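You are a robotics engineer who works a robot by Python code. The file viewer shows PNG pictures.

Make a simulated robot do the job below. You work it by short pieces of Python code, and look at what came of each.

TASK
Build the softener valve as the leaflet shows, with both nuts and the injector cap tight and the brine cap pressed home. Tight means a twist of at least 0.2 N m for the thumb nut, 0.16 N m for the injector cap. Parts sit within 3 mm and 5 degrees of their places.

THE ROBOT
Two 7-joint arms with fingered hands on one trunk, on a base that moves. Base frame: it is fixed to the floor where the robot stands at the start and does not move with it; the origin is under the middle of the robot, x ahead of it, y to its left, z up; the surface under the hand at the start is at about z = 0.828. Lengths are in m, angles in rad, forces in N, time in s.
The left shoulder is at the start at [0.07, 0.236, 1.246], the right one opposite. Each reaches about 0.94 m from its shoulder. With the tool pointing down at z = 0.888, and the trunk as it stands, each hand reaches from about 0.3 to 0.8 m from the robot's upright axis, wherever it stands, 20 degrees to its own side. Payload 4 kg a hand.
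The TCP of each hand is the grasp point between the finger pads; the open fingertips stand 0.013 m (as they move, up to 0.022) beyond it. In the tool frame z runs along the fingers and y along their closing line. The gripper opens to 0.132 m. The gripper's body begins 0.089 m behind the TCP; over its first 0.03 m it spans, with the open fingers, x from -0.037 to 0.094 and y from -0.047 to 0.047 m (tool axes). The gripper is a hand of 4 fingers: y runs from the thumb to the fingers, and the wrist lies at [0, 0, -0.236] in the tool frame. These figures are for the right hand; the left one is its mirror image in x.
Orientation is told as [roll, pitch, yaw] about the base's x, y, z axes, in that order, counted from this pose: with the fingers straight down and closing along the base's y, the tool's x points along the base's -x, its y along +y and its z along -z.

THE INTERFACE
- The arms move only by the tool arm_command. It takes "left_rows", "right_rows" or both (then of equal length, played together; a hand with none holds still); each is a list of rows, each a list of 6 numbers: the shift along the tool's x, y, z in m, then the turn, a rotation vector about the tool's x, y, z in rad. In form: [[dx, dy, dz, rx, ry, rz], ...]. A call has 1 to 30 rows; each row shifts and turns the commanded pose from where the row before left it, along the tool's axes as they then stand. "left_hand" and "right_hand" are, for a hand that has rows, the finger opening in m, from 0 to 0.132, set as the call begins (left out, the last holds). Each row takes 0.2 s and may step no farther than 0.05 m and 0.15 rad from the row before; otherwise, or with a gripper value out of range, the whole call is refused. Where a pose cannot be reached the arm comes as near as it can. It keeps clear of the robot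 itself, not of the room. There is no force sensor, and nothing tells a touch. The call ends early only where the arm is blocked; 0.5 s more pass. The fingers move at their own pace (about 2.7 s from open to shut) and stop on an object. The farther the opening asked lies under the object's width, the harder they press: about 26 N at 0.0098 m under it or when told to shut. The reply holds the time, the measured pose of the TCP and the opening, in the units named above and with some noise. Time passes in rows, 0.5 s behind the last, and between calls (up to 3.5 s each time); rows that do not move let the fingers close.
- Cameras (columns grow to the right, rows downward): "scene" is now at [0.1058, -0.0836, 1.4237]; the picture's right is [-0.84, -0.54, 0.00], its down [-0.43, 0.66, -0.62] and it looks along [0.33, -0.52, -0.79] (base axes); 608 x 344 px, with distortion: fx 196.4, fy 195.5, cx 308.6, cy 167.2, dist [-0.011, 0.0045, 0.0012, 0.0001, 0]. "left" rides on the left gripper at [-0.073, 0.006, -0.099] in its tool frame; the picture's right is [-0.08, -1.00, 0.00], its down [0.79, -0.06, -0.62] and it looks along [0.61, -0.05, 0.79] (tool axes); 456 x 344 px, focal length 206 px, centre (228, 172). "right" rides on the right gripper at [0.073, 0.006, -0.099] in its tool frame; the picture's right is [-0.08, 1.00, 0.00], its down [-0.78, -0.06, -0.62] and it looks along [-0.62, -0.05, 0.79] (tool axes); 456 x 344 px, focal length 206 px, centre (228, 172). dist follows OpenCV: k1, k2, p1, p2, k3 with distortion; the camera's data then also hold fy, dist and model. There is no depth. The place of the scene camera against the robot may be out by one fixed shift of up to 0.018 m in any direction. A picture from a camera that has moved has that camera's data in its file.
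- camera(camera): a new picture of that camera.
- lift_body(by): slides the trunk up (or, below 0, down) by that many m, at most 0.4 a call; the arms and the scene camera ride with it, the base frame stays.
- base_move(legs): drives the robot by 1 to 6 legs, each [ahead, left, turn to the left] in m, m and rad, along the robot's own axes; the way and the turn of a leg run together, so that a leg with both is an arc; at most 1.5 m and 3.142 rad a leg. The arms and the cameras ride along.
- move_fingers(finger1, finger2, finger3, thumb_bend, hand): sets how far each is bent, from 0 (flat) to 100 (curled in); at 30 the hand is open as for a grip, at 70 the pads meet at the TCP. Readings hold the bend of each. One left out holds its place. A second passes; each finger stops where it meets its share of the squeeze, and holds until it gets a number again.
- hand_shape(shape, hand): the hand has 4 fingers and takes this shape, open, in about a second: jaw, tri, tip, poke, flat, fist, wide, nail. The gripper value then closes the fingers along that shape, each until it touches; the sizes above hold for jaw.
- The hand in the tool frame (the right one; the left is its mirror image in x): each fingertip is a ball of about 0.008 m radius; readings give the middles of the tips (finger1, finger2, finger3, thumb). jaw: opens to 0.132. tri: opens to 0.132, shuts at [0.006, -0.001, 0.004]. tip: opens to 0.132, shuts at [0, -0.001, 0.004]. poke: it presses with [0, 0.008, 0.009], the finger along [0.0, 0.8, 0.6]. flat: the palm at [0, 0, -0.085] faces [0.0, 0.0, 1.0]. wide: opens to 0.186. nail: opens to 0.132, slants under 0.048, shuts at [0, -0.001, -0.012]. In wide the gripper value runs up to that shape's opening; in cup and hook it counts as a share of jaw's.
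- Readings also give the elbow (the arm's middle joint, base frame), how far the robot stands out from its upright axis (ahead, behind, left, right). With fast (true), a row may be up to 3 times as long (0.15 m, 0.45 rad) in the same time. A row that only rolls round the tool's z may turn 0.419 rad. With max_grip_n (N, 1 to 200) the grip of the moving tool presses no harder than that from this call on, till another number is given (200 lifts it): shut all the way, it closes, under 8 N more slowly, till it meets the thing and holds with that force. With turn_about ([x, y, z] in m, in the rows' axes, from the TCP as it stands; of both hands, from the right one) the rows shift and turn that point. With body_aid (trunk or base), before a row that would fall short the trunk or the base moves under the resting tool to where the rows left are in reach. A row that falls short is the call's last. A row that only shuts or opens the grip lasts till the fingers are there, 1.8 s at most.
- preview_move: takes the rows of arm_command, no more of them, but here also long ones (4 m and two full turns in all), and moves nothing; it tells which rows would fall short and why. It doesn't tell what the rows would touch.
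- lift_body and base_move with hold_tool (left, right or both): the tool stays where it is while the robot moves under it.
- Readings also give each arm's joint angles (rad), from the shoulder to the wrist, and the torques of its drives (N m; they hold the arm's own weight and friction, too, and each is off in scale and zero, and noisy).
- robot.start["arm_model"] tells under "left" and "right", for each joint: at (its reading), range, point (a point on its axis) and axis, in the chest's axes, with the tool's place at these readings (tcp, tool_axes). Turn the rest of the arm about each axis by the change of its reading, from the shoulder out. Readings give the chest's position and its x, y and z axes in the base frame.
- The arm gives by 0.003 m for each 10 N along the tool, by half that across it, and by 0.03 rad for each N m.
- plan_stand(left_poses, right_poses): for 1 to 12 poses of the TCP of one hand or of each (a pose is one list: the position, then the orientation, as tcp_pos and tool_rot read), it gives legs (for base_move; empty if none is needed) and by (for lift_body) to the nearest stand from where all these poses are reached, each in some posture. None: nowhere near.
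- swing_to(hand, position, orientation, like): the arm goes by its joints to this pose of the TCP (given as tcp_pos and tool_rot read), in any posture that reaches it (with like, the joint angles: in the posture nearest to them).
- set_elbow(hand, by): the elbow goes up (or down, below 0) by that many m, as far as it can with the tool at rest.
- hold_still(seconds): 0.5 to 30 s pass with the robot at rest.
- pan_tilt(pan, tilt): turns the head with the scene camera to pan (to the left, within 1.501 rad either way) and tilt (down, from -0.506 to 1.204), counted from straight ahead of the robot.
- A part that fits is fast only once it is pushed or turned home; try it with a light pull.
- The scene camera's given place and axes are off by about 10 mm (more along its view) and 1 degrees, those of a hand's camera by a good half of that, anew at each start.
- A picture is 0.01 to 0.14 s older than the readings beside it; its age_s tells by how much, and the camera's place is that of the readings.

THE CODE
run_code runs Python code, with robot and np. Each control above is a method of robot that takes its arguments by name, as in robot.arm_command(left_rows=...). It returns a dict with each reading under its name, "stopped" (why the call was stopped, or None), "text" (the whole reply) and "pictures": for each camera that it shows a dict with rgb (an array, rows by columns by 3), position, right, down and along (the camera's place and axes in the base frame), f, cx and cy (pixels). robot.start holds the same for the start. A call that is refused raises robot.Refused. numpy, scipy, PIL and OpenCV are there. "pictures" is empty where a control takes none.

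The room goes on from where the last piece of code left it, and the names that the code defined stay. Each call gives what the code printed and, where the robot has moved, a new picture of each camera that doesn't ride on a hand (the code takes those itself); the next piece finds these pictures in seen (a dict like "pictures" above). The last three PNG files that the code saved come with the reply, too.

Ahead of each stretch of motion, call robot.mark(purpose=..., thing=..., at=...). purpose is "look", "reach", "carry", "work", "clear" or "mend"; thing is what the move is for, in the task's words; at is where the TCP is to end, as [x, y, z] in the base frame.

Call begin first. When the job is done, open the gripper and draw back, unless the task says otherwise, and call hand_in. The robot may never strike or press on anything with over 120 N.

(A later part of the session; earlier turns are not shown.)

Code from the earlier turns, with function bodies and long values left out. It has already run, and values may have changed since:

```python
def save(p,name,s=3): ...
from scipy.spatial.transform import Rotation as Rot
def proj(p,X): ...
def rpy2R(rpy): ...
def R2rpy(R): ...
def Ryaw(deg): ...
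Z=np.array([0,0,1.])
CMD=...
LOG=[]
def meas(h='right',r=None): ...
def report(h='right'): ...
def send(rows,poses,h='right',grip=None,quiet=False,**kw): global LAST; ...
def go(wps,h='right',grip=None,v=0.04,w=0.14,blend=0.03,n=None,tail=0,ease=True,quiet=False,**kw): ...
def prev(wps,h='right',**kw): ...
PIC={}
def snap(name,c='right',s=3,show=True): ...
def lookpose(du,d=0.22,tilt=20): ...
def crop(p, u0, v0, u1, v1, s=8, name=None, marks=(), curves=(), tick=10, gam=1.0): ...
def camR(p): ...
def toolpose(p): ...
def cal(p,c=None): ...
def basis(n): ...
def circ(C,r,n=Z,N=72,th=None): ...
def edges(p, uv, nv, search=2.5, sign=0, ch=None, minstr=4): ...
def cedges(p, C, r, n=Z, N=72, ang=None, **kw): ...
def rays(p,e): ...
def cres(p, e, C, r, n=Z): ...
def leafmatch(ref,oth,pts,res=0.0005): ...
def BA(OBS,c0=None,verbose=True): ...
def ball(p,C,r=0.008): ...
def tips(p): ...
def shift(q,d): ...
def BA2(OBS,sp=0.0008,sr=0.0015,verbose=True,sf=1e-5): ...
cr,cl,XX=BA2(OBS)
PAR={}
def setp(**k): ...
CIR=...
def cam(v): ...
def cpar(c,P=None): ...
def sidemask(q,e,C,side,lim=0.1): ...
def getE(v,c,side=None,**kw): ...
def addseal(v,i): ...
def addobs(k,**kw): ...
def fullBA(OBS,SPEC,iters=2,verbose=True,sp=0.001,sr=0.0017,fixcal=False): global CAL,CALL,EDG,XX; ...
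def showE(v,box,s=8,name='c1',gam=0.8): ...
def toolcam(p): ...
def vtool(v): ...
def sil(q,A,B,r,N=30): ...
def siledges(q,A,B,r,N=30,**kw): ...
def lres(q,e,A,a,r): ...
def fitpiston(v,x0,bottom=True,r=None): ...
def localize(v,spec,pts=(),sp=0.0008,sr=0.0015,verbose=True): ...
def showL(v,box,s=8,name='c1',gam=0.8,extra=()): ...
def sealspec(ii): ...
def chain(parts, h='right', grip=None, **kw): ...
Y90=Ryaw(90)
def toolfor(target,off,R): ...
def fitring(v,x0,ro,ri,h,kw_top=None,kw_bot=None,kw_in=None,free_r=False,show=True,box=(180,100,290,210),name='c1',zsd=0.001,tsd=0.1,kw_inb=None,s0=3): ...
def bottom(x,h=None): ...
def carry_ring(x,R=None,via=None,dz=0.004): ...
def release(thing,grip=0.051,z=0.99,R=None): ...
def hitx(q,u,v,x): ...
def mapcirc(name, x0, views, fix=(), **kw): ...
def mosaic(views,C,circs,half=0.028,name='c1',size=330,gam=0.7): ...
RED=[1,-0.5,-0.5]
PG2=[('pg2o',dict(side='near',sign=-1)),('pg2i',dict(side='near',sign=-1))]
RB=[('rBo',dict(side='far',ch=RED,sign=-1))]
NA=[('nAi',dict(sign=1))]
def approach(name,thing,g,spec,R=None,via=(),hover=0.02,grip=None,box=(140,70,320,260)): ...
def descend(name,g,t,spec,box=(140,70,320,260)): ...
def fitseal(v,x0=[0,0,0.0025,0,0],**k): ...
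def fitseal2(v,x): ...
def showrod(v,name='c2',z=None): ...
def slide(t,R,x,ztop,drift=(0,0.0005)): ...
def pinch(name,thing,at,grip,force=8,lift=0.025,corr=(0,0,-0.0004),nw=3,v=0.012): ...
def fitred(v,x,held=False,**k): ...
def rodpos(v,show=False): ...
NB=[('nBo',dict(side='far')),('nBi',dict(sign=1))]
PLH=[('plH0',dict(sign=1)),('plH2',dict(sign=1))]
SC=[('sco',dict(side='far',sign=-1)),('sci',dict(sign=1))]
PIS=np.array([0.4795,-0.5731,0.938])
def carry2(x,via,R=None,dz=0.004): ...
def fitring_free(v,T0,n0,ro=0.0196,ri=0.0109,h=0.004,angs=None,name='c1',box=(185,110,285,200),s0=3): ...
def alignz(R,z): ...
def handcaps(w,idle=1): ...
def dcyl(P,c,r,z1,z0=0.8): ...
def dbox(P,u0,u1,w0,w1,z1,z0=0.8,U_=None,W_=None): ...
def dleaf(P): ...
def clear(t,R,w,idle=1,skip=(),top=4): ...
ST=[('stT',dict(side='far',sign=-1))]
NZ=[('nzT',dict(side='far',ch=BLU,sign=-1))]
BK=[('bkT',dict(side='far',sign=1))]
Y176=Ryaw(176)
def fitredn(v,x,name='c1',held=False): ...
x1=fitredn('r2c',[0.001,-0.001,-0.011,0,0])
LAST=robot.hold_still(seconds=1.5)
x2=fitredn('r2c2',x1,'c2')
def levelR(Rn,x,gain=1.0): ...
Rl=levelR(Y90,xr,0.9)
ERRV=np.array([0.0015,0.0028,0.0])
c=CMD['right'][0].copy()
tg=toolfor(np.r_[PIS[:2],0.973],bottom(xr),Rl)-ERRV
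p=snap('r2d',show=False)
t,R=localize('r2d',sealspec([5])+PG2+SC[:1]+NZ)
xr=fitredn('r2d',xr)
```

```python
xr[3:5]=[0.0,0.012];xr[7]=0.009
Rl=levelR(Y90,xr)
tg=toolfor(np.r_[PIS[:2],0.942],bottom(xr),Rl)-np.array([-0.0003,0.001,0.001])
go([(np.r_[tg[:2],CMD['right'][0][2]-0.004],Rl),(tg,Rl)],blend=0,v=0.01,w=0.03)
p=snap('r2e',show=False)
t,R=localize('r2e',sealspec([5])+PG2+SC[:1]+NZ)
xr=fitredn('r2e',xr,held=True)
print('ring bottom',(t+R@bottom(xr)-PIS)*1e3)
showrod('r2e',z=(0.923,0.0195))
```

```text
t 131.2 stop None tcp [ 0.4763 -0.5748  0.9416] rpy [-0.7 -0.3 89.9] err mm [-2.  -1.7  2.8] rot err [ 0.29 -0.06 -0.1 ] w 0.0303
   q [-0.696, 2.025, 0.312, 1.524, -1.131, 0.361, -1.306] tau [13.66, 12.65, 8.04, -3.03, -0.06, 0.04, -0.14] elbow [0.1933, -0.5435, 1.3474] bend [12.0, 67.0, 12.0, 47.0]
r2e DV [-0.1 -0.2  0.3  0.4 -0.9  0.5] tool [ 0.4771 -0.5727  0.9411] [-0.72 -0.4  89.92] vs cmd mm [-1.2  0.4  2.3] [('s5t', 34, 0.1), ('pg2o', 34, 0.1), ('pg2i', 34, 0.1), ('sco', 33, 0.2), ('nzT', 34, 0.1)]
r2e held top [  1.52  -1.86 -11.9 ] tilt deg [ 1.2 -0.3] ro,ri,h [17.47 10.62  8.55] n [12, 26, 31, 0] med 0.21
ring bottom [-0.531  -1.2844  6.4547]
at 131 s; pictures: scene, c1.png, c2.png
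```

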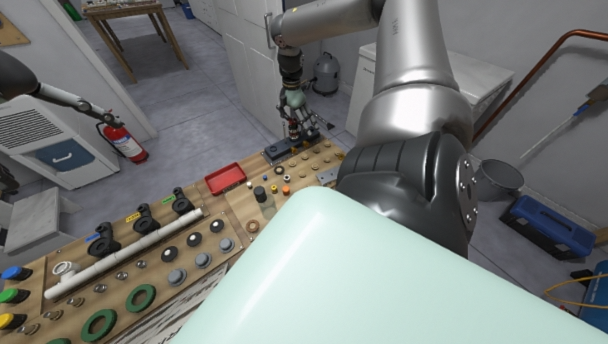

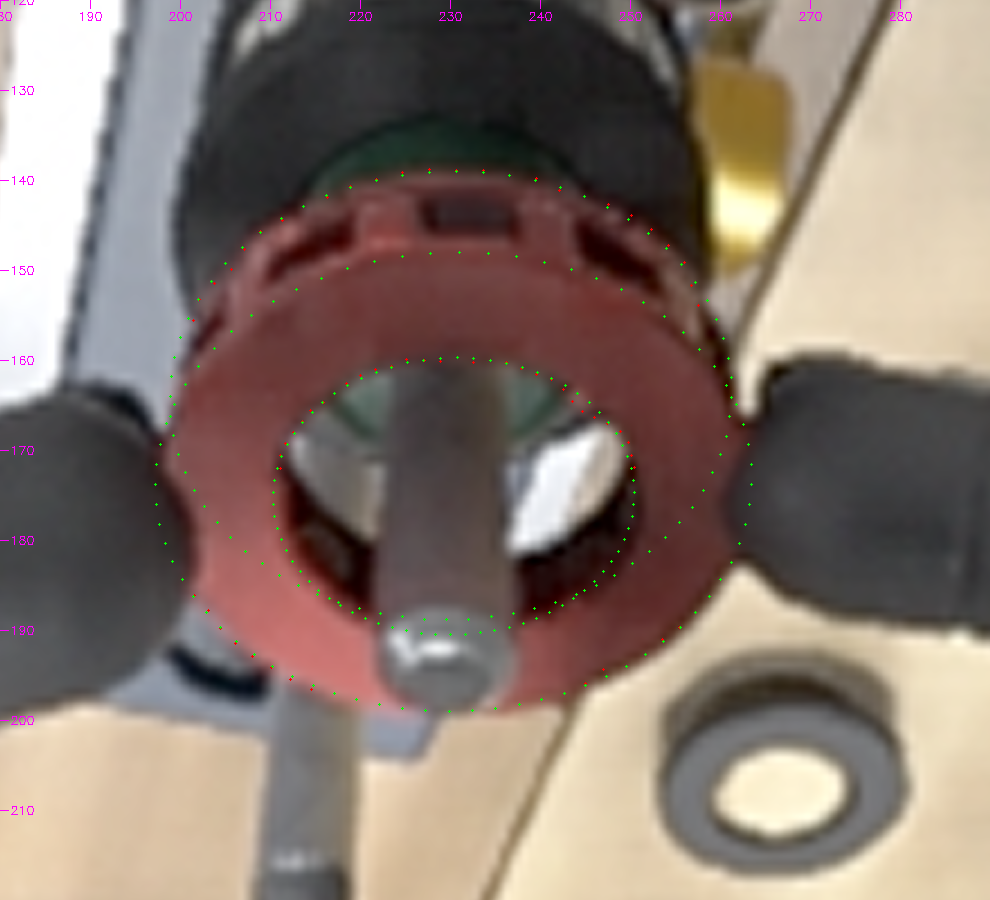

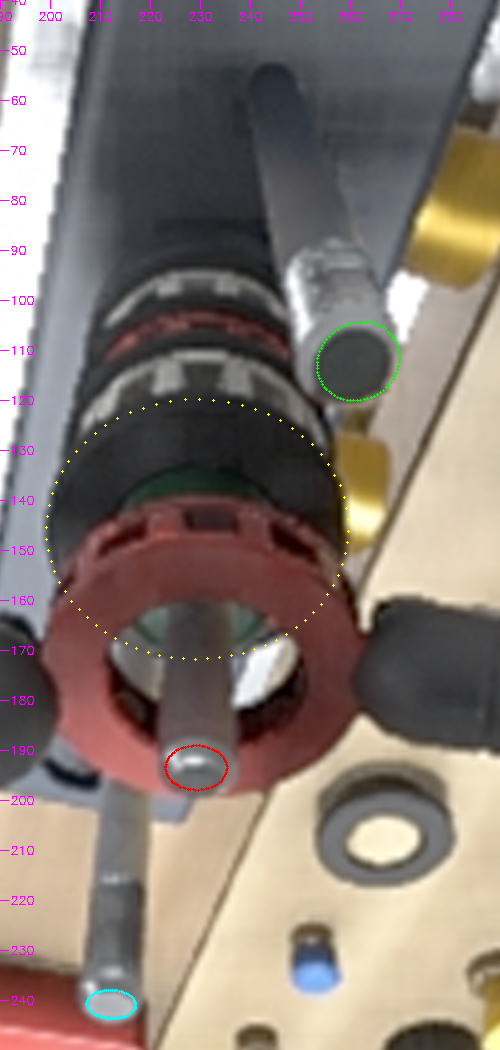

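```python
b=t+R@bottom(xr);c=CMD['right'][0]+[0.0005,0.0008,0]
go([(c+[0,0,-0.002],Rl),(c+[0,0,0.9240-b[2]],Rl)],v=0.006,blend=0)
p=snap('r2f',show=False)
t,R=localize('r2f',sealspec([5])+SC[:1]+NZ)
xr2=fitredn('r2f',xr,held=True);print('ring bottom',(t+R@bottom(xr2)-PIS)*1e3)
```

```text
t 132.5 stop None tcp [ 0.4775 -0.5729  0.9228] rpy [-0.9 -0.2 90. ] err mm [-1.3 -0.6  4.5] rot err [ 0.23 -0.17 -0.05] w 0.0293
   q [-0.752, 2.026, 0.318, 1.52, -1.08, 0.349, -1.288] tau [12.37, 10.73, 6.83, -3.18, 0.24, 0.01, -0.14] elbow [0.2065, -0.5439, 1.3456] bend [12.0, 66.0, 12.0, 47.0]
r2f DV [ 0.3  0.7  0.4  1.1 -0.8 -0.1] tool [ 0.4781 -0.5717  0.9216] [-0.78 -0.34 89.86] vs cmd mm [-0.7  0.6  3.2] [('s5t', 34, 0.1), ('sco', 33, 0.21), ('nzT', 34, 0.09)]
r2f held top [  2.29  -1.14 -13.58] tilt deg [ 1.6 -0.8] ro,ri,h [17.58 10.47  8.49] n [8, 26, 31, 0] med 0.2
ring bottom [ -0.2004  -1.1188 -11.3561]
at 133 s; pictures: scene, c1.png
```

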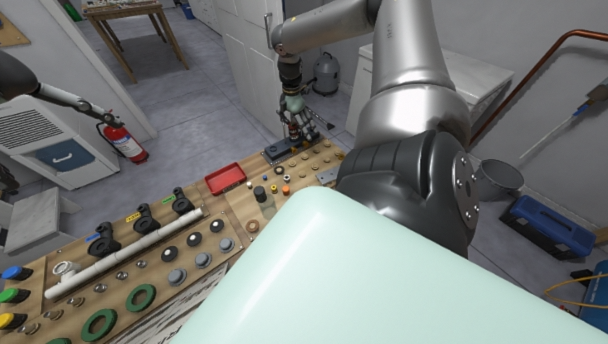

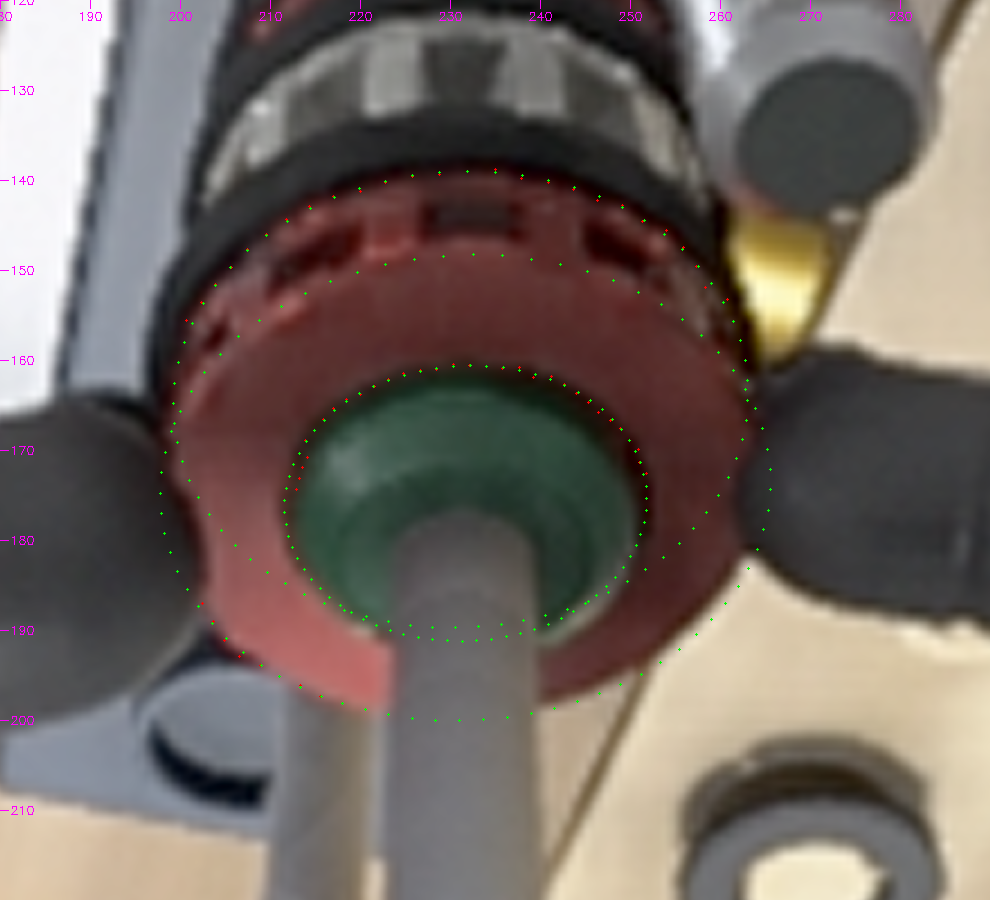

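```python
c=CMD['right'][0].copy()
robot.mark(purpose='clear',thing='red spacer 2',at=[float(c[0]),float(c[1]),0.99])
chain([([(c+[0,0,0.0015],Rl)],),('wait',2),([(np.r_[c[:2],0.99],Y90)],dict(v=0.03))],grip=0.047)
p=snap('r2g',show=False)
VSPEC=sealspec([5])+PG2+SC[:1]+NZ
t,R=localize('r2g',VSPEC+NA);q=cam('r2g')
crop(p,190,55,280,160,8,'c2',gam=0.7,curves=[proj(q,circ(np.r_[PIS[:2],0.932],0.0176)),proj(q,circ(np.r_[PIS[:2],0.965],0.003))])
g=np.array([PAR['s5x'],PAR['s5y'],0.8425])
for y in[70,80,90,100,110]: print(y,clear(g,Ryaw(y),0.049),clear(g,Ryaw(y),0.036,15,top=2))
```

```text
t 134.5 stop None tcp [ 0.475  -0.5731  0.9928] rpy [-0.4 -0.1 89.9] err mm [-3.8 -0.8  2.8] rot err [ 0.11 -0.4  -0.1 ] w 0.0482
   q [-0.574, 2.058, 0.297, 1.524, -1.244, 0.417, -1.335] tau [12.49, 14.41, 7.77, -3.58, -0.02, 0.05, -0.04] elbow [0.1889, -0.5373, 1.3709] bend [3.0, 59.0, 2.0, 42.0]
r2g DV [ 0.4  0.3 -0.2 -0.1 -1.   1.9] tool [ 0.4762 -0.5721  0.9923] [-0.44 -0.15 90.01] vs cmd mm [-2.6  0.2  2.3] [('s5t', 34, 0.1), ('pg2o', 34, 0.1), ('pg2i', 34, 0.1), ('sco', 34, 0.3), ('nzT', 34, 0.1), ('nAi', 72, 0.2)]
70 [(-10.5, 'orange', 'f3'), (-9.1, 'screen', 'f2'), (6.2, 'body', 'th'), (20.1, 'nutB', 'f3')] [(-9.3, 'orange', 'f3'), (-5.0, 'screen', 'f2')]
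80 [(-6.4, 'screen', 'f2'), (4.8, 'orange', 'f3'), (9.3, 'body', 'th'), (18.5, 'nutB', 'f3')] [(-2.8, 'screen', 'f2'), (3.4, 'orange', 'f3')]
90 [(0.0, 'screen', 'f2'), (14.9, 'body', 'th'), (20.7, 'orange', 'f3'), (21.4, 'stud2', 'palm')] [(2.2, 'screen', 'f2'), (17.5, 'body', 'th')]
100 [(7.7, 'screen', 'f2'), (21.7, 'body', 'th'), (24.3, 'stud2', 'palm'), (35.8, 'orange', 'f3')] [(8.6, 'screen', 'f2'), (23.3, 'body', 'th')]
110 [(15.6, 'screen', 'f2'), (28.6, 'stud2', 'palm'), (28.8, 'body', 'th'), (29.6, 'nozzle', 'th')] [(15.5, 'screen', 'f2'), (28.6, 'stud2', 'palm')]
at 134 s; pictures: scene, c2.png
```

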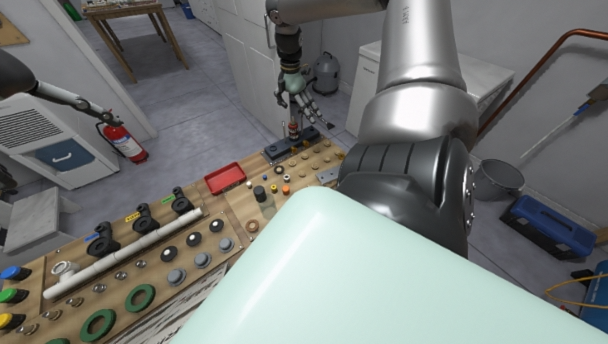

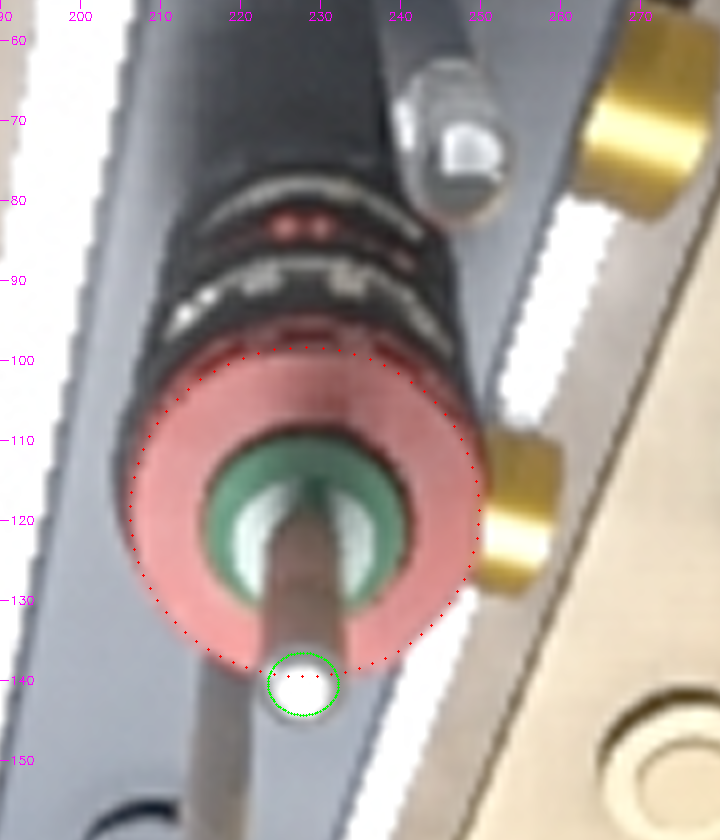

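```python
Y105=Ryaw(105)
robot.mark(purpose='reach',thing='seal 5',at=[float(v) for v in g])
LAST=robot.hand_shape(shape='tip',hand='right')
ERRP=np.array([0.0,0.001,0.001])
spec=sealspec([5])+RB[:0]+NZ+ST+BK+[('thi',dict(sign=1))]
go([(np.array([0.445,-0.48,0.985]),Ryaw(98)),(g-ERRP+[0,0,0.07],Y105),(g-ERRP+[0,0,0.022],Y105)],grip=0.049,v=0.03)
snap('s5a',show=False);t,R=localize('s5a',spec);print((t-g)*1e3);showL('s5a',(140,70,320,300),5,'c1')
```

```text
t 137.7 stop None tcp [ 0.4345 -0.4212  0.8647] rpy [ -0.2  -0.1 104.9] err mm [-3.3 -1.3  1.2] rot err [ 0.17 -0.19 -0.09] w 0.0501
   q [-0.834, 2.108, 0.332, 1.979, -0.909, 0.108, -1.073] tau [13.11, 7.71, 6.88, -1.39, -0.07, -0.06, -0.12] elbow [0.2279, -0.5302, 1.3467] bend [4.0, 56.0, 4.0, 53.0]
s5a DV [ 1.   1.3 -0.5  1.6 -0.3 -1.6] tool [ 0.4356 -0.4201  0.864 ] [ -0.26  -0.18 104.86] vs cmd mm [-2.2 -0.2  0.5] [('s5t', 34, 0.1), ('nzT', 34, 0.1), ('stT', 33, 0.2), ('bkT', 23, 0.22), ('thi', 72, 0.2)]
[-2.2078 -1.1783 21.5196]
at 138 s; pictures: scene, c1.png
```

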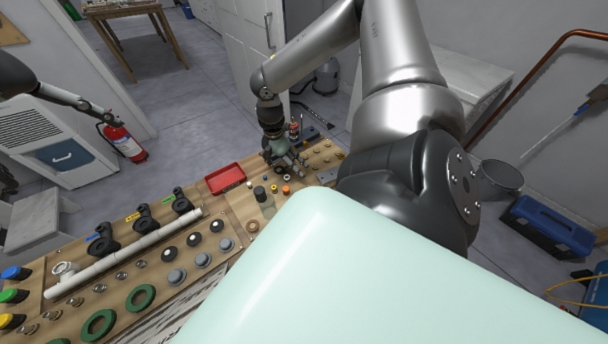

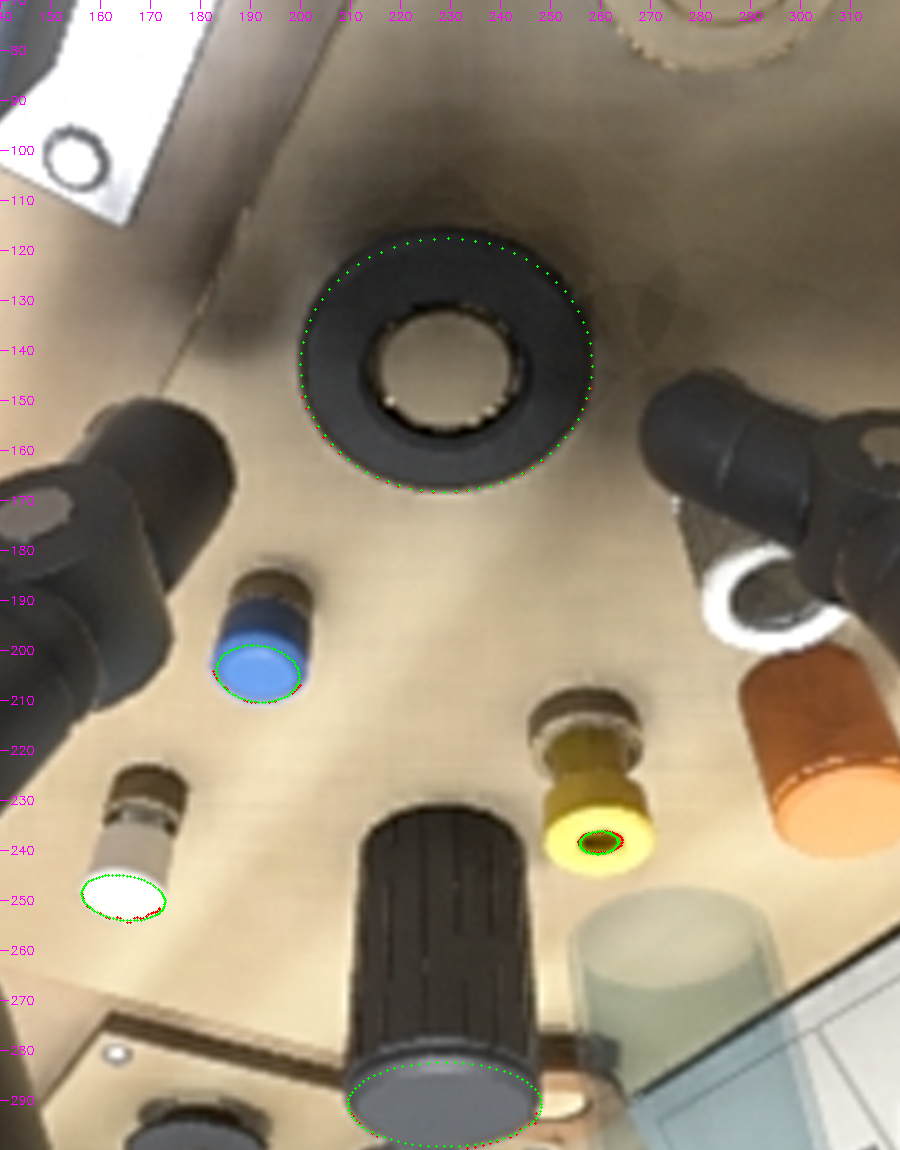

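```python
CMD['right'][0]=CMD['right'][0]+[-0.0022,0,0.001]
t=descend('s5',g-[0,0,0.0003],t,spec);print(LAST['right_fingertips'])
```

```text
t 138.7 stop None tcp [ 0.4385 -0.4188  0.8451] rpy [ -0.2  -0.1 104.9] err mm [ 0.7 -0.1  2.4] rot err [ 0.17 -0.19 -0.09] w 0.0494
   q [-0.911, 2.133, 0.346, 1.95, -0.857, 0.089, -1.066] tau [13.11, 7.82, 7.18, -1.56, -0.05, 0.12, -0.11] elbow [0.242, -0.5246, 1.3382] bend [1.0, 55.0, 1.0, 55.0]
s5b DV [-0.8 -0.1 -0.3  2.2 -1.5 -0.3] tool [ 0.4388 -0.4178  0.8442] [ -0.34  -0.19 104.81] vs cmd mm [0.9 0.9 1.5] [('s5t', 34, 0.1), ('nzT', 34, 0.11), ('stT', 33, 0.29), ('bkT', 18, 0.55), ('thi', 72, 0.2)]
grasp off [0.9 1.1 2. ]
[[0.0233, 0.1029, -0.0125], [0.0006, 0.0326, 0.0045], [-0.0231, 0.103, -0.0121], [-0.0003, -0.0358, 0.0038]]
at 139 s; pictures: scene, c2.png
```

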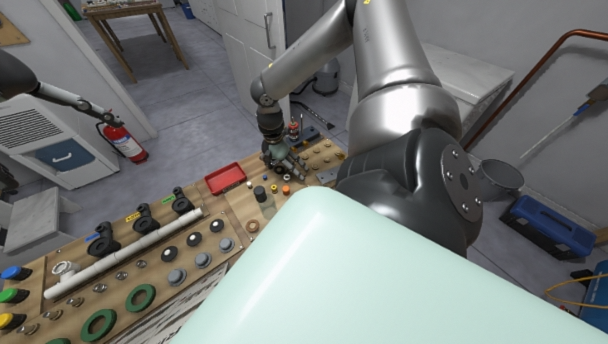

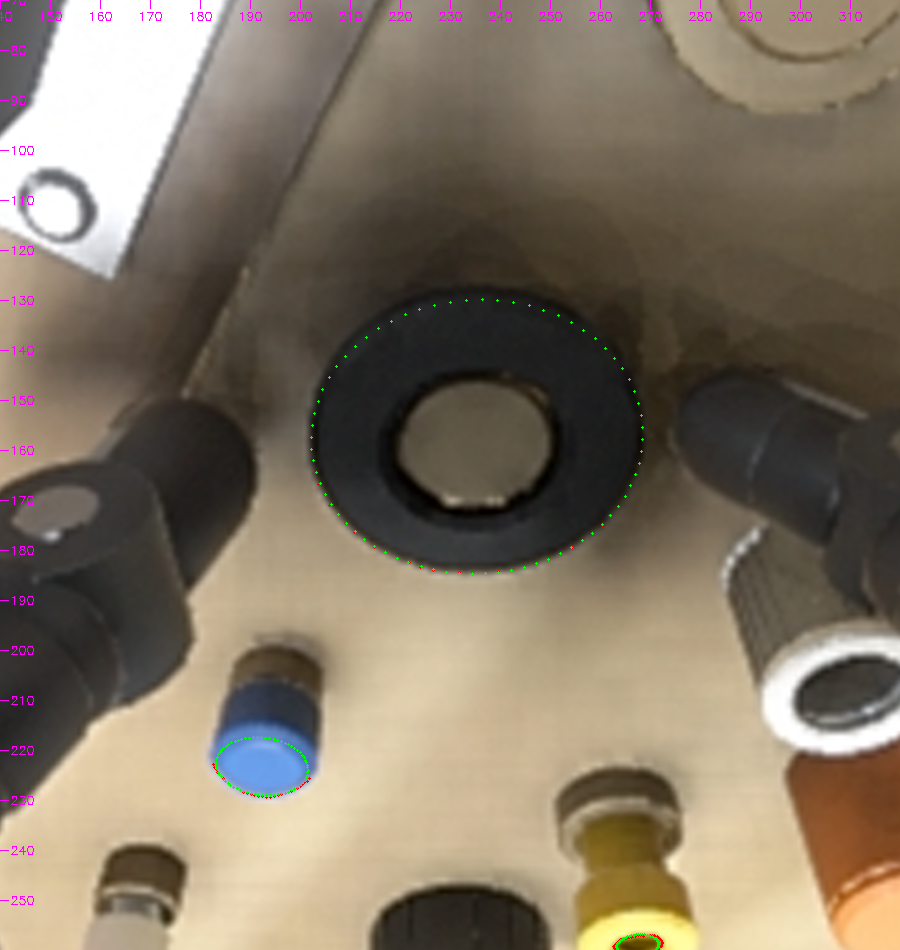

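```python
pinch('s5','seal 5',[0.4795,-0.5733,0.939],0.028,force=7,corr=(-0.001,-0.0008,-0.0014),nw=4)
xs=fitring('s5c',[0,-0.0005,0.0015,0,0],0.0196,0.0109,0.0036,dict(sign=1,ang=[(15,165)]),dict(sign=1),dict(sign=-1),kw_inb=dict(sign=-1),name='c1')
```

```text
t 140.9 stop None tcp [ 0.4381 -0.4203  0.8687] rpy [ -0.2  -0.1 104.9] err mm [ 1.3 -0.8  2.4] rot err [ 0.17 -0.19 -0.09] w 0.0357
   q [-0.833, 2.108, 0.347, 1.976, -0.923, 0.115, -1.072] tau [12.81, 8.96, 7.28, -1.9, -0.13, 0.11, -0.08] elbow [0.2314, -0.5299, 1.3483] bend [20.0, 60.0, 22.0, 59.0]
[[0.0228, 0.0846, 0.0007], [-0.0003, 0.0247, 0.0045], [-0.0228, 0.0815, 0.0011], [0.0, -0.0271, 0.003]]
s5c held top [ 0.7  -0.75  1.59] tilt deg [-0.3 -0.2] ro,ri,h [19.64 10.83  2.73] n [31, 25, 33, 27] med 0.1
at 141 s; pictures: scene, c1.png
```

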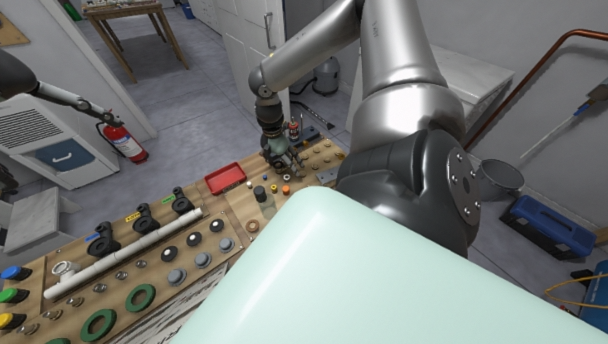

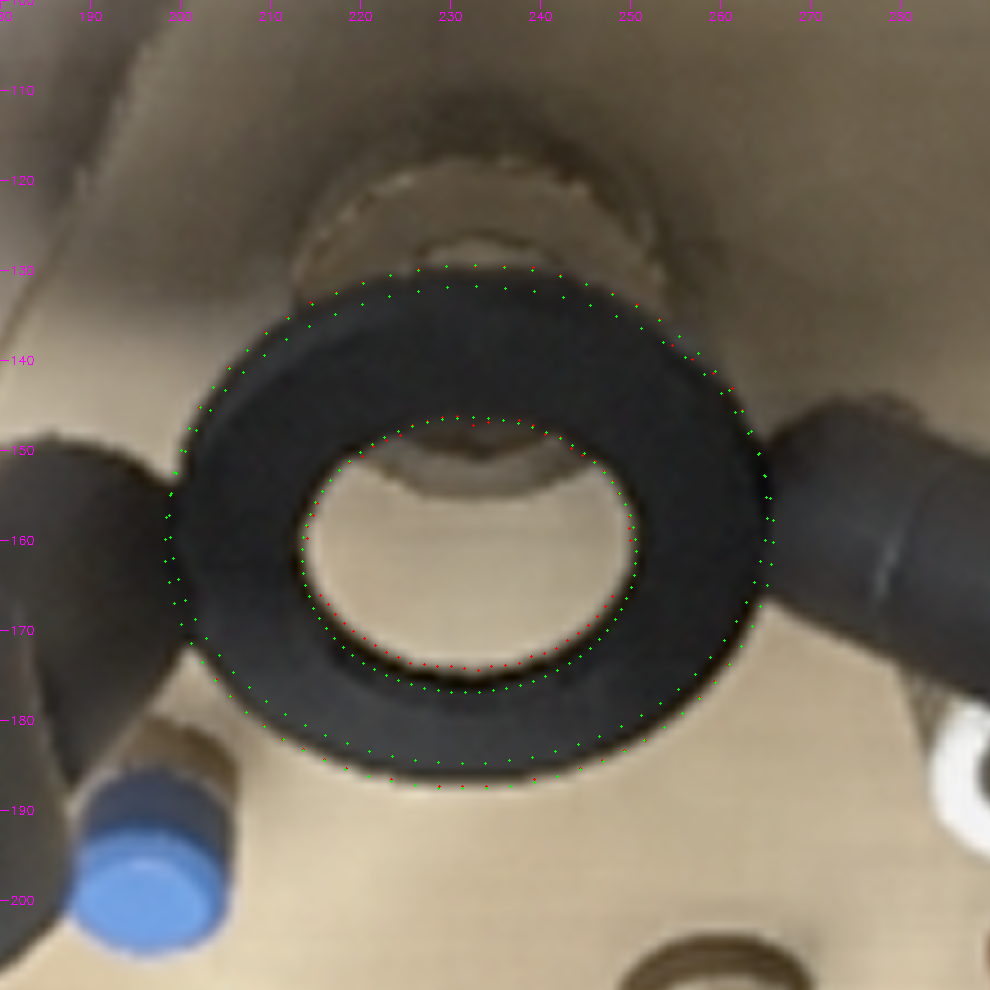

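```python
import inspect
print(list(PIC.keys()))
print(CIR)
print(PG2,NA,NB,SC,NZ,ST,BK,PLH,XX,ERRP,ERRV)
p=snap('z0')
p=snap('z0s','scene')
```

```text
['leafA', 'leafB', 'r0', 'l0', 's0', 'tip0', 'p1', 'p1l', 'p2', 'p3', 'p4', 'p5', 'p6', 'p7', 's1a', 's1b', 's1c', 's1d', 's1e', 's1f', 's1g', 'w1a', 'w1b', 'w1c', 'w1d', 'w1e', 'w1g', 's2a', 's2b', 's2c', 's2d', 's2e', 's2g', 'r1a', 'r1b', 'r1c', 'r1d', 'r1e', 'r1g', 's3a', 's3b', 's3c', 's3d', 's3e', 's3g', 'w2a', 'w2b', 'w2c', 'w2d', 'w2e', 'w2g', 's4a', 's4b', 's4c', 's4d', 's4m', 's4n', 's4o', 's4p', 's4e', 's4g', 'r2a', 'r2b', 'r2n', 'r2o', 'r2c', 'r2c2', 'r2d', 'r2e', 'r2f', 'r2g', 's5a', 's5b', 's5c']
{'pg1i': ('pg1x', 'pg1y', 'pgz1', 'pgr1'), 'pg2i': (0.335557766824472, -0.5108360792417671, 0.8370596217275835, 0.008078258390439283), 'bi': ('bx', 'by', 'bz', 'bri'), 'bo': ('bx', 'by', 'bz', 'bro'), 'bob': ('bx', 'by', 'vz', 'bro'), 'nAo': ('nAx', 'nAy', 'nAz', 'nr'), 'nAi': ('nAx', 'nAy', 'nAz', 'nri'), 'wAi': ('wAx', 'wAy', 'wAz', 'wri'), 'wAo': ('wAx', 'wAy', 'wAz', 'wro'), 's1t': ('s1x', 's1y', 'szt', 'sr'), 's1b': ('s1x', 's1y', 'szb', 'sr'), 's2t': ('s2x', 's2y', 'szt', 'sr'), 's2b': ('s2x', 's2y', 'szb', 'sr'), 's3t': ('s3x', 's3y', 'szt', 'sr'), 's3b': ('s3x', 's3y', 'szb', 'sr'), 's4t': ('s4x', 's4y', 'szt', 'sr'), 's4b': ('s4x', 's4y', 'szb', 'sr'), 's5t': ('s5x', 's5y', 'szt', 'sr'), 's5b': ('s5x', 's5y', 'szb', 'sr'), 'rAo': (0.3559230893139384, -0.4535463803379649, 0.8448193584268288, 0.017606102038676394), 'rAi': (0.3554629179534272, -0.4546963319441743, 0.84481643478134, 0.00976708021855181), 'rBo': (0.5027, -0.2683, 0.8368, 0.0178), 'pg2o': (0.33568507659001057, -0.5109862062074371, 0.834914461719775, 0.013366512411768554), 'port': (0.5091152361453396, -0.4787171294837348, 0.8655499490792208, 0.014709229124877541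), 'plH0': (0.2622486276779461, -0.5094654067983828, 0.8391542880477249, 0.004664834755643323), 'plH2': (0.2818004456928205, -0.47252719636067264, 0.8424347427120917, 0.004580220881251116), 'plH1': (0.24263673815262704, -0.5462931575852545, 0.8354648768002434, 0.004579012778356634), 'wBo': (0.3007573925987509, -0.41600140825013265, 0.8492258871833587, 0.018144347703666006), 'wBi': (0.30083718141645693, -0.41608800588377093, 0.8487883210673247, 0.009813705551124588), 'nBo': (0.31179739259156763, -0.3568212636796046, 0.8409606343254221, 0.013394692979689602), 'nBi': (0.3118760290163301, -0.35657956879213637, 0.8407277781526791, 0.004059232050979575), 'sco': (0.38599924438770805, -0.39938778736941283, 0.8532509156685714, 0.01109958802460801), 'sci': (0.38604592532064486, -0.39927613598871475, 0.8528482415652242, 0.006851720260851746), 'orT': (0.3580100783308714, -0.3566639998526288, 0.8565457415524173, 0.012099680881662482), 'tho': (0.39626575496395416, -0.34197593091541123, 0.8566783070022587, 0.009079594093330022), 'thi': (0.39590754172111503, -0.33983805183166904, 0.8545990186566215, 0.0032978715851803503), 'bkT': (0.41460236581543225, -0.2932617250596551, 0.8804739034142894, 0.017411223226765464), 'nzT': (0.45808266143840887, -0.36158563187700055, 0.8454467752745864, 0.006653252981421832), 'stT': (0.47791785462762937, -0.30428415446974033, 0.8530602188459911, 0.007681930639105141)}
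[('pg2o', {'side': 'near', 'sign': -1}), ('pg2i', {'side': 'near', 'sign': -1})] [('nAi', {'sign': 1})] [('nBo', {'side': 'far'}), ('nBi', {'sign': 1})] [('sco', {'side': 'far', 'sign': -1}), ('sci', {'sign': 1})] [('nzT', {'side': 'far', 'ch': [-1, 0, 1], 'sign': -1})] [('stT', {'side': 'far', 'sign': -1})] [('bkT', {'side': 'far', 'sign': 1})] [('plH0', {'sign': 1}), ('plH2', {'sign': 1})] {'seal1': array([ 0.3578, -0.6473,  0.8393]), 'seal2': array([ 0.3782, -0.5899,  0.8384]), 'seal3': array([ 0.3979, -0.5331,  0.8389]), 'seal4': array([ 0.4179, -0.4762,  0.8384]), 'seal5': array([ 0.4379, -0.4189,  0.8385]), 'plate1': array([ 0.4908, -0.434 ,  0.8255]), 'screw4': array([ 0.1936, -0.6137,  0.8287]), 'nutA': array([ 0.2731, -0.6097,  0.8397]), 'whiteA': array([ 0.316 , -0.5683,  0.8481]), 'peg1': array([ 0.2954, -0.6257,  0.8382]), 'peg2': array([ 0.3355, -0.5111,  0.8371]), 'plateH': array([ 0.2622, -0.5095,  0.8391]), 'nutB': array([ 0.3117, -0.3559,  0.8374]), 'screw1': array([ 0.5283, -0.2364,  0.8278]), 'screw2': array([ 0.3478, -0.1729,  0.8271]), 'screw3': array([ 0.3733, -0.6771,  0.8271]), 'rod': array([ 0.2275, -0.6005,  0.9361]), 'blacktop': array([ 0.415 , -0.2924,  0.8783]), 'orangetop': array([ 0.3578, -0.3576,  0.8556]), 'stem': array([ 0.4778, -0.3045,  0.852 ]), 'L359_309': array([ 0.1625, -0.3948,  0.9721]), 'L357_134': array([ 0.1211, -0.3805,  1.0475]), 'L369_488': array([ 0.2055, -0.4055,  0.896 ]), 'L234_487': array([ 0.1826, -0.468 ,  0.8957]), 'L275_214': array([ 0.126 , -0.4257,  1.0129]), 'L435_313': array([ 0.1762, -0.3601,  0.9707]), 'L399_366': array([ 0.1825, -0.3813,  0.948 ]), 'L421_218': array([ 0.1517, -0.3582,  1.0113]), 'L435_492': array([ 0.2174, -0.3755,  0.8946]), 'L298_137': array([ 0.1116, -0.4082,  1.0463]), 'L322_114': array([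 0.1104, -0.3951,  1.0562]), 'L407_184': array([ 0.1413, -0.3617,  1.0259]), 'L299_490': array([ 0.1943, -0.438 ,  0.8948]), 'L418_123': array([ 0.1289, -0.3512,  1.0522]), 'L299_313': array([ 0.1533, -0.423 ,  0.9704]), 'L271_356': array([ 0.1586, -0.4397,  0.9519]), 'L328_471': array([ 0.1948, -0.423 ,  0.9032]), 'L349_241': array([ 0.145 , -0.3936,  1.0014]), 'L337_420': array([ 0.1845, -0.4145,  0.9247]), 'L413_541': array([ 0.2251, -0.3899,  0.874 ]), 'L260_390': array([ 0.1646, -0.4477,  0.9373]), 'L291_394': array([ 0.1707, -0.4336,  0.9356]), 'L412_581': array([ 0.234 , -0.3937,  0.8569]), 'L286_539': array([ 0.2034, -0.4482,  0.874 ]), 'L432_358': array([ 0.1862, -0.3654,  0.9515]), 'L276_176': array([ 0.1175, -0.422 ,  1.0294]), 'L384_237': array([ 0.1499, -0.377 ,  1.0031]), 'L322_291': array([ 0.1521, -0.4104,  0.9801]), 'L144_547': array([ 0.1814, -0.5148,  0.8699]), 'L439_252': array([ 0.1626, -0.3529,  0.9968]), 'L430_398': array([ 0.1949, -0.3697,  0.9344]), 'L268_583': array([ 0.2105, -0.4602,  0.8551]), 'L350_275': array([ 0.1532, -0.3961,  0.9868]), 'L227_579': array([ 0.2028, -0.4789,  0.8567]), 'L247_530': array([ 0.195 , -0.4655,  0.8778]), 'L372_399': array([ 0.1857, -0.3966,  0.9339]), 'L142_581': array([ 0.189 , -0.5186,  0.8553]), 'L301_601': array([ 0.22  , -0.4465,  0.8477]), 'L215_518': array([ 0.1867, -0.4793,  0.8824]), 'L103_520': array([ 0.1682, -0.5319,  0.8812]), 'L218_550': array([ 0.1946, -0.4807,  0.8691]), 'L222_309': array([ 0.1392, -0.4585,  0.9719]), 'L156_370': array([ 0.1423, -0.4946,  0.9456]), 'L164_312': array([ 0.1301, -0.486 ,  0.9705]), 'L189_491': array([ 0.1759, -0.4892,  0.8938]), 'L220_239': array([ 0.123 , -0.4537,  1.0021]), 'L220_411': array([ 0.1626, -0.468 ,  0.9281]), 'L129_438': array([ 0.1536, -0.5129,  0.9163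]), 'L183_457': array([ 0.1671, -0.4892,  0.9083]), 'L143_403': array([ 0.1478, -0.5034,  0.9314]), 'L104_380': array([ 0.1359, -0.5198,  0.9412]), 'L183_394': array([ 0.1525, -0.4839,  0.9354]), 'L204_284': array([ 0.1305, -0.4649,  0.9827]), 'stud1b': array([ 0.4651, -0.6135,  0.8566]), 'stud1t': array([ 0.4645, -0.6127,  0.9625]), 'stud2t': array([ 0.4929, -0.5332,  0.9649])} [0.    0.001 0.001] [0.0015 0.0028 0.    ]
at 141 s; pictures: z0.png, z0s.png
```

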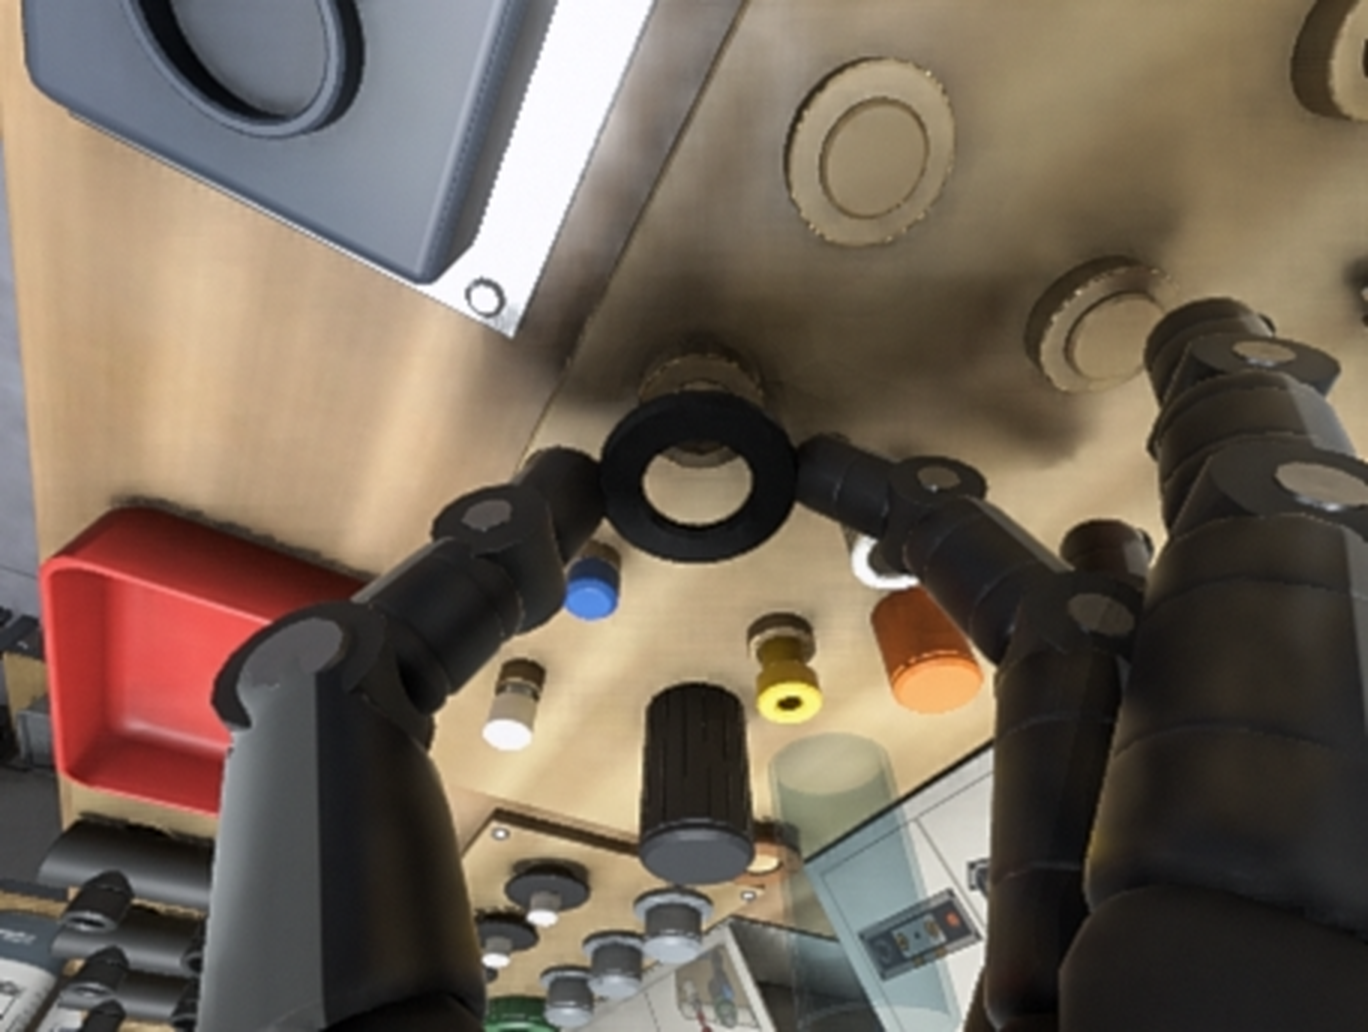

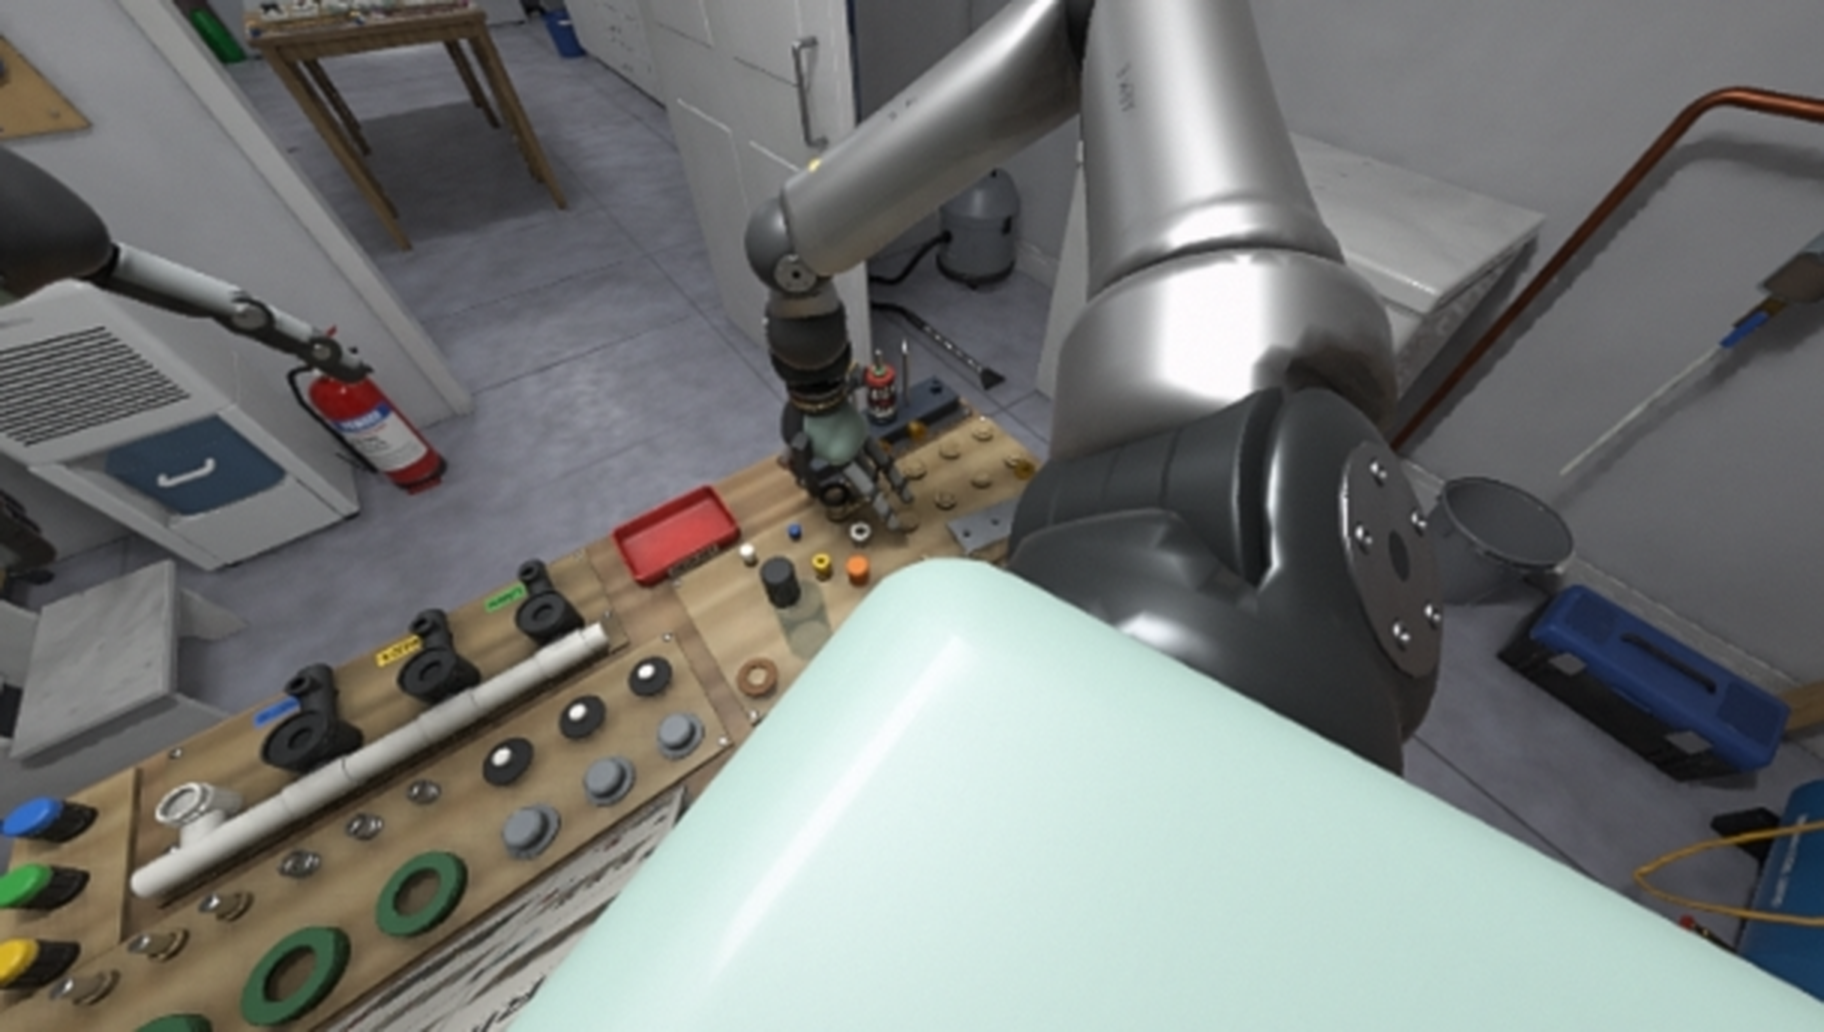

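```python
for h,p,R,r in LOG[-16:]:
    print(round(r['t'],1),p,np.round(np.degrees(R2rpy(R)),1),np.round((np.array(r['right_tcp_pos'])-p)*1e3,1),r['right_grip_width'])
for v in ['r2d','r2e','r2f','r2g','s4d','s4p','s4e','s3d','s3e']:
    t,R=vtool(v);print(v,t,np.round(np.degrees(R2rpy(R)),2))
```

```text
108.4 [ 0.4787 -0.5747  0.9251] [ 0.  0. 90.] [-0.6  0.4 -0. ] 0.0369
110.5 [ 0.4787 -0.5747  0.99  ] [ 0.  0. 90.] [0.6 1.1 0.9] 0.0463
113.7 [ 0.5015 -0.2693  0.8697] [  0.   0. 178.] [-0.8  0.6  1.2] 0.0447
114.9 [ 0.5029 -0.2701  0.8386] [  0.   0. 178.] [-0.2  0.7  5.2] 0.0457
116.0 [ 0.5029 -0.2701  0.8786] [  0.   0. 178.] [1.2 1.3 0.7] 0.0448
120.2 [ 0.5029 -0.2701  0.8546] [  0.   0. 178.] [-0.  -0.3  1. ] 0.0475
121.8 [ 0.5026 -0.271   0.8246] [  0.   0. 176.] [-0.1 -0.5  2. ] 0.0475
122.0 [ 0.5036 -0.2706  0.8226] [  0.   0. 176.] [-1.1 -0.9  4. ] 0.0475
125.0 [ 0.5036 -0.2706  0.8346] [  0.   0. 176.] [-0.5 -0.9  3.5] 0.0302
129.8 [ 0.4768 -0.5745  0.9701] [-2.8 -0.8 90. ] [-1.9 -0.6  2.5] 0.0303
131.2 [ 0.4783 -0.5731  0.9388] [-0.7  0.  90. ] [-2.  -1.7  2.8] 0.0303
132.5 [ 0.4788 -0.5723  0.9183] [-0.7  0.  90. ] [-1.3 -0.6  4.5] 0.0293
134.5 [ 0.4788 -0.5723  0.99  ] [ 0.  0. 90.] [-3.8 -0.8  2.8] 0.0482
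137.7 [ 0.4378 -0.4199  0.8635] [  0.   0. 105.] [-3.3 -1.3  1.2] 0.0501
138.7 [ 0.4378 -0.4187  0.8427] [  0.   0. 105.] [ 0.7 -0.1  2.4] 0.0494
140.9 [ 0.4368 -0.4195  0.8663] [  0.   0. 105.] [ 1.3 -0.8  2.4] 0.0357
r2d [ 0.4748 -0.5744  0.9714] [-2.9  -1.   89.92]
r2e [ 0.4771 -0.5727  0.9411] [-0.72 -0.4  89.92]
r2f [ 0.4781 -0.5717  0.9216] [-0.78 -0.34 89.86]
r2g [ 0.4762 -0.5721  0.9923] [-0.44 -0.15 90.01]
s4d [ 0.4801 -0.5698  0.9458] [-0.25  0.   89.98]
s4p [ 0.4793 -0.572   0.9473] [ 0.05 -0.1  90.16]
s4e [ 0.4804 -0.5732  0.9254] [ 0.14 -0.06 90.15]
s3d [ 0.4828 -0.5729  0.9479] [ 0.06 -0.01 89.85]
s3e [ 0.478  -0.5727  0.906 ] [ 0.1   0.06 89.84]
at 141 s; pictures: none, as the robot has not moved
```

```python
xs[7]=0.004
b=bottom(xs);tg=toolfor(np.r_[PIS[:2],0.9705],b,Y90)-np.array([0.0005,0.0015,0.002])
print(tg)
robot.mark(purpose='carry',thing='seal 5',at=[0.4795,-0.5731,0.939])
go([(np.array([0.441,-0.45,0.965]),Ryaw(98)),(np.array([0.462,-0.52,0.988]),Ryaw(92)),(np.r_[tg[:2],0.987],Y90),(tg,Y90)],blend=0.018,v=0.035)
snap('s5d',show=False)
VS=PG2+SC[:1]+NZ+NA
t,R=localize('s5d',VS)
xs2=fitseal2('s5d',xs)
print('bottom off',np.round((t+R@bottom(xs2,0.004)-PIS)*1e3,1))
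showrod('s5d',z=(0.933,0.0178))
save(PIC['s5d'],'s5d.png',3)
```

```text
[ 0.4782 -0.5739  0.9741]
t 143.0 stop None tcp [ 0.477  -0.5765  0.9727] rpy [-0.1 -0.2 90.2] err mm [-1.2 -2.6 -1.4] rot err [ 0.17 -0.06  0.18] w 0.0353
   q [-0.606, 2.089, 0.229, 1.522, -1.141, 0.44, -1.307] tau [13.31, 13.03, 7.59, -4.0, -0.09, -0.03, -0.06] elbow [0.1954, -0.5359, 1.374] bend [27.0, 60.0, 24.0, 59.0]
s5d DV [-0.4  0.4  0.3 -0.1  0.4  0.2] tool [ 0.4783 -0.5757  0.9724] [-0.1  -0.15 90.2 ] vs cmd mm [ 0.  -1.8 -1.7] [('pg2o', 34, 0.1), ('pg2i', 34, 0.1), ('sco', 34, 0.2), ('nzT', 34, 0.1), ('nAi', 72, 0.3)]
s5d held top [ 0.66 -0.7   1.51] tilt deg [-0.7 -0.8] ro,ri,h [19.61 10.91  3.39] n [14, 23, 16, 15] med 0.11
bottom off [-0.5 -3.2 28.9]
at 143 s; pictures: scene, c1.png, c2.png, s5d.png
```

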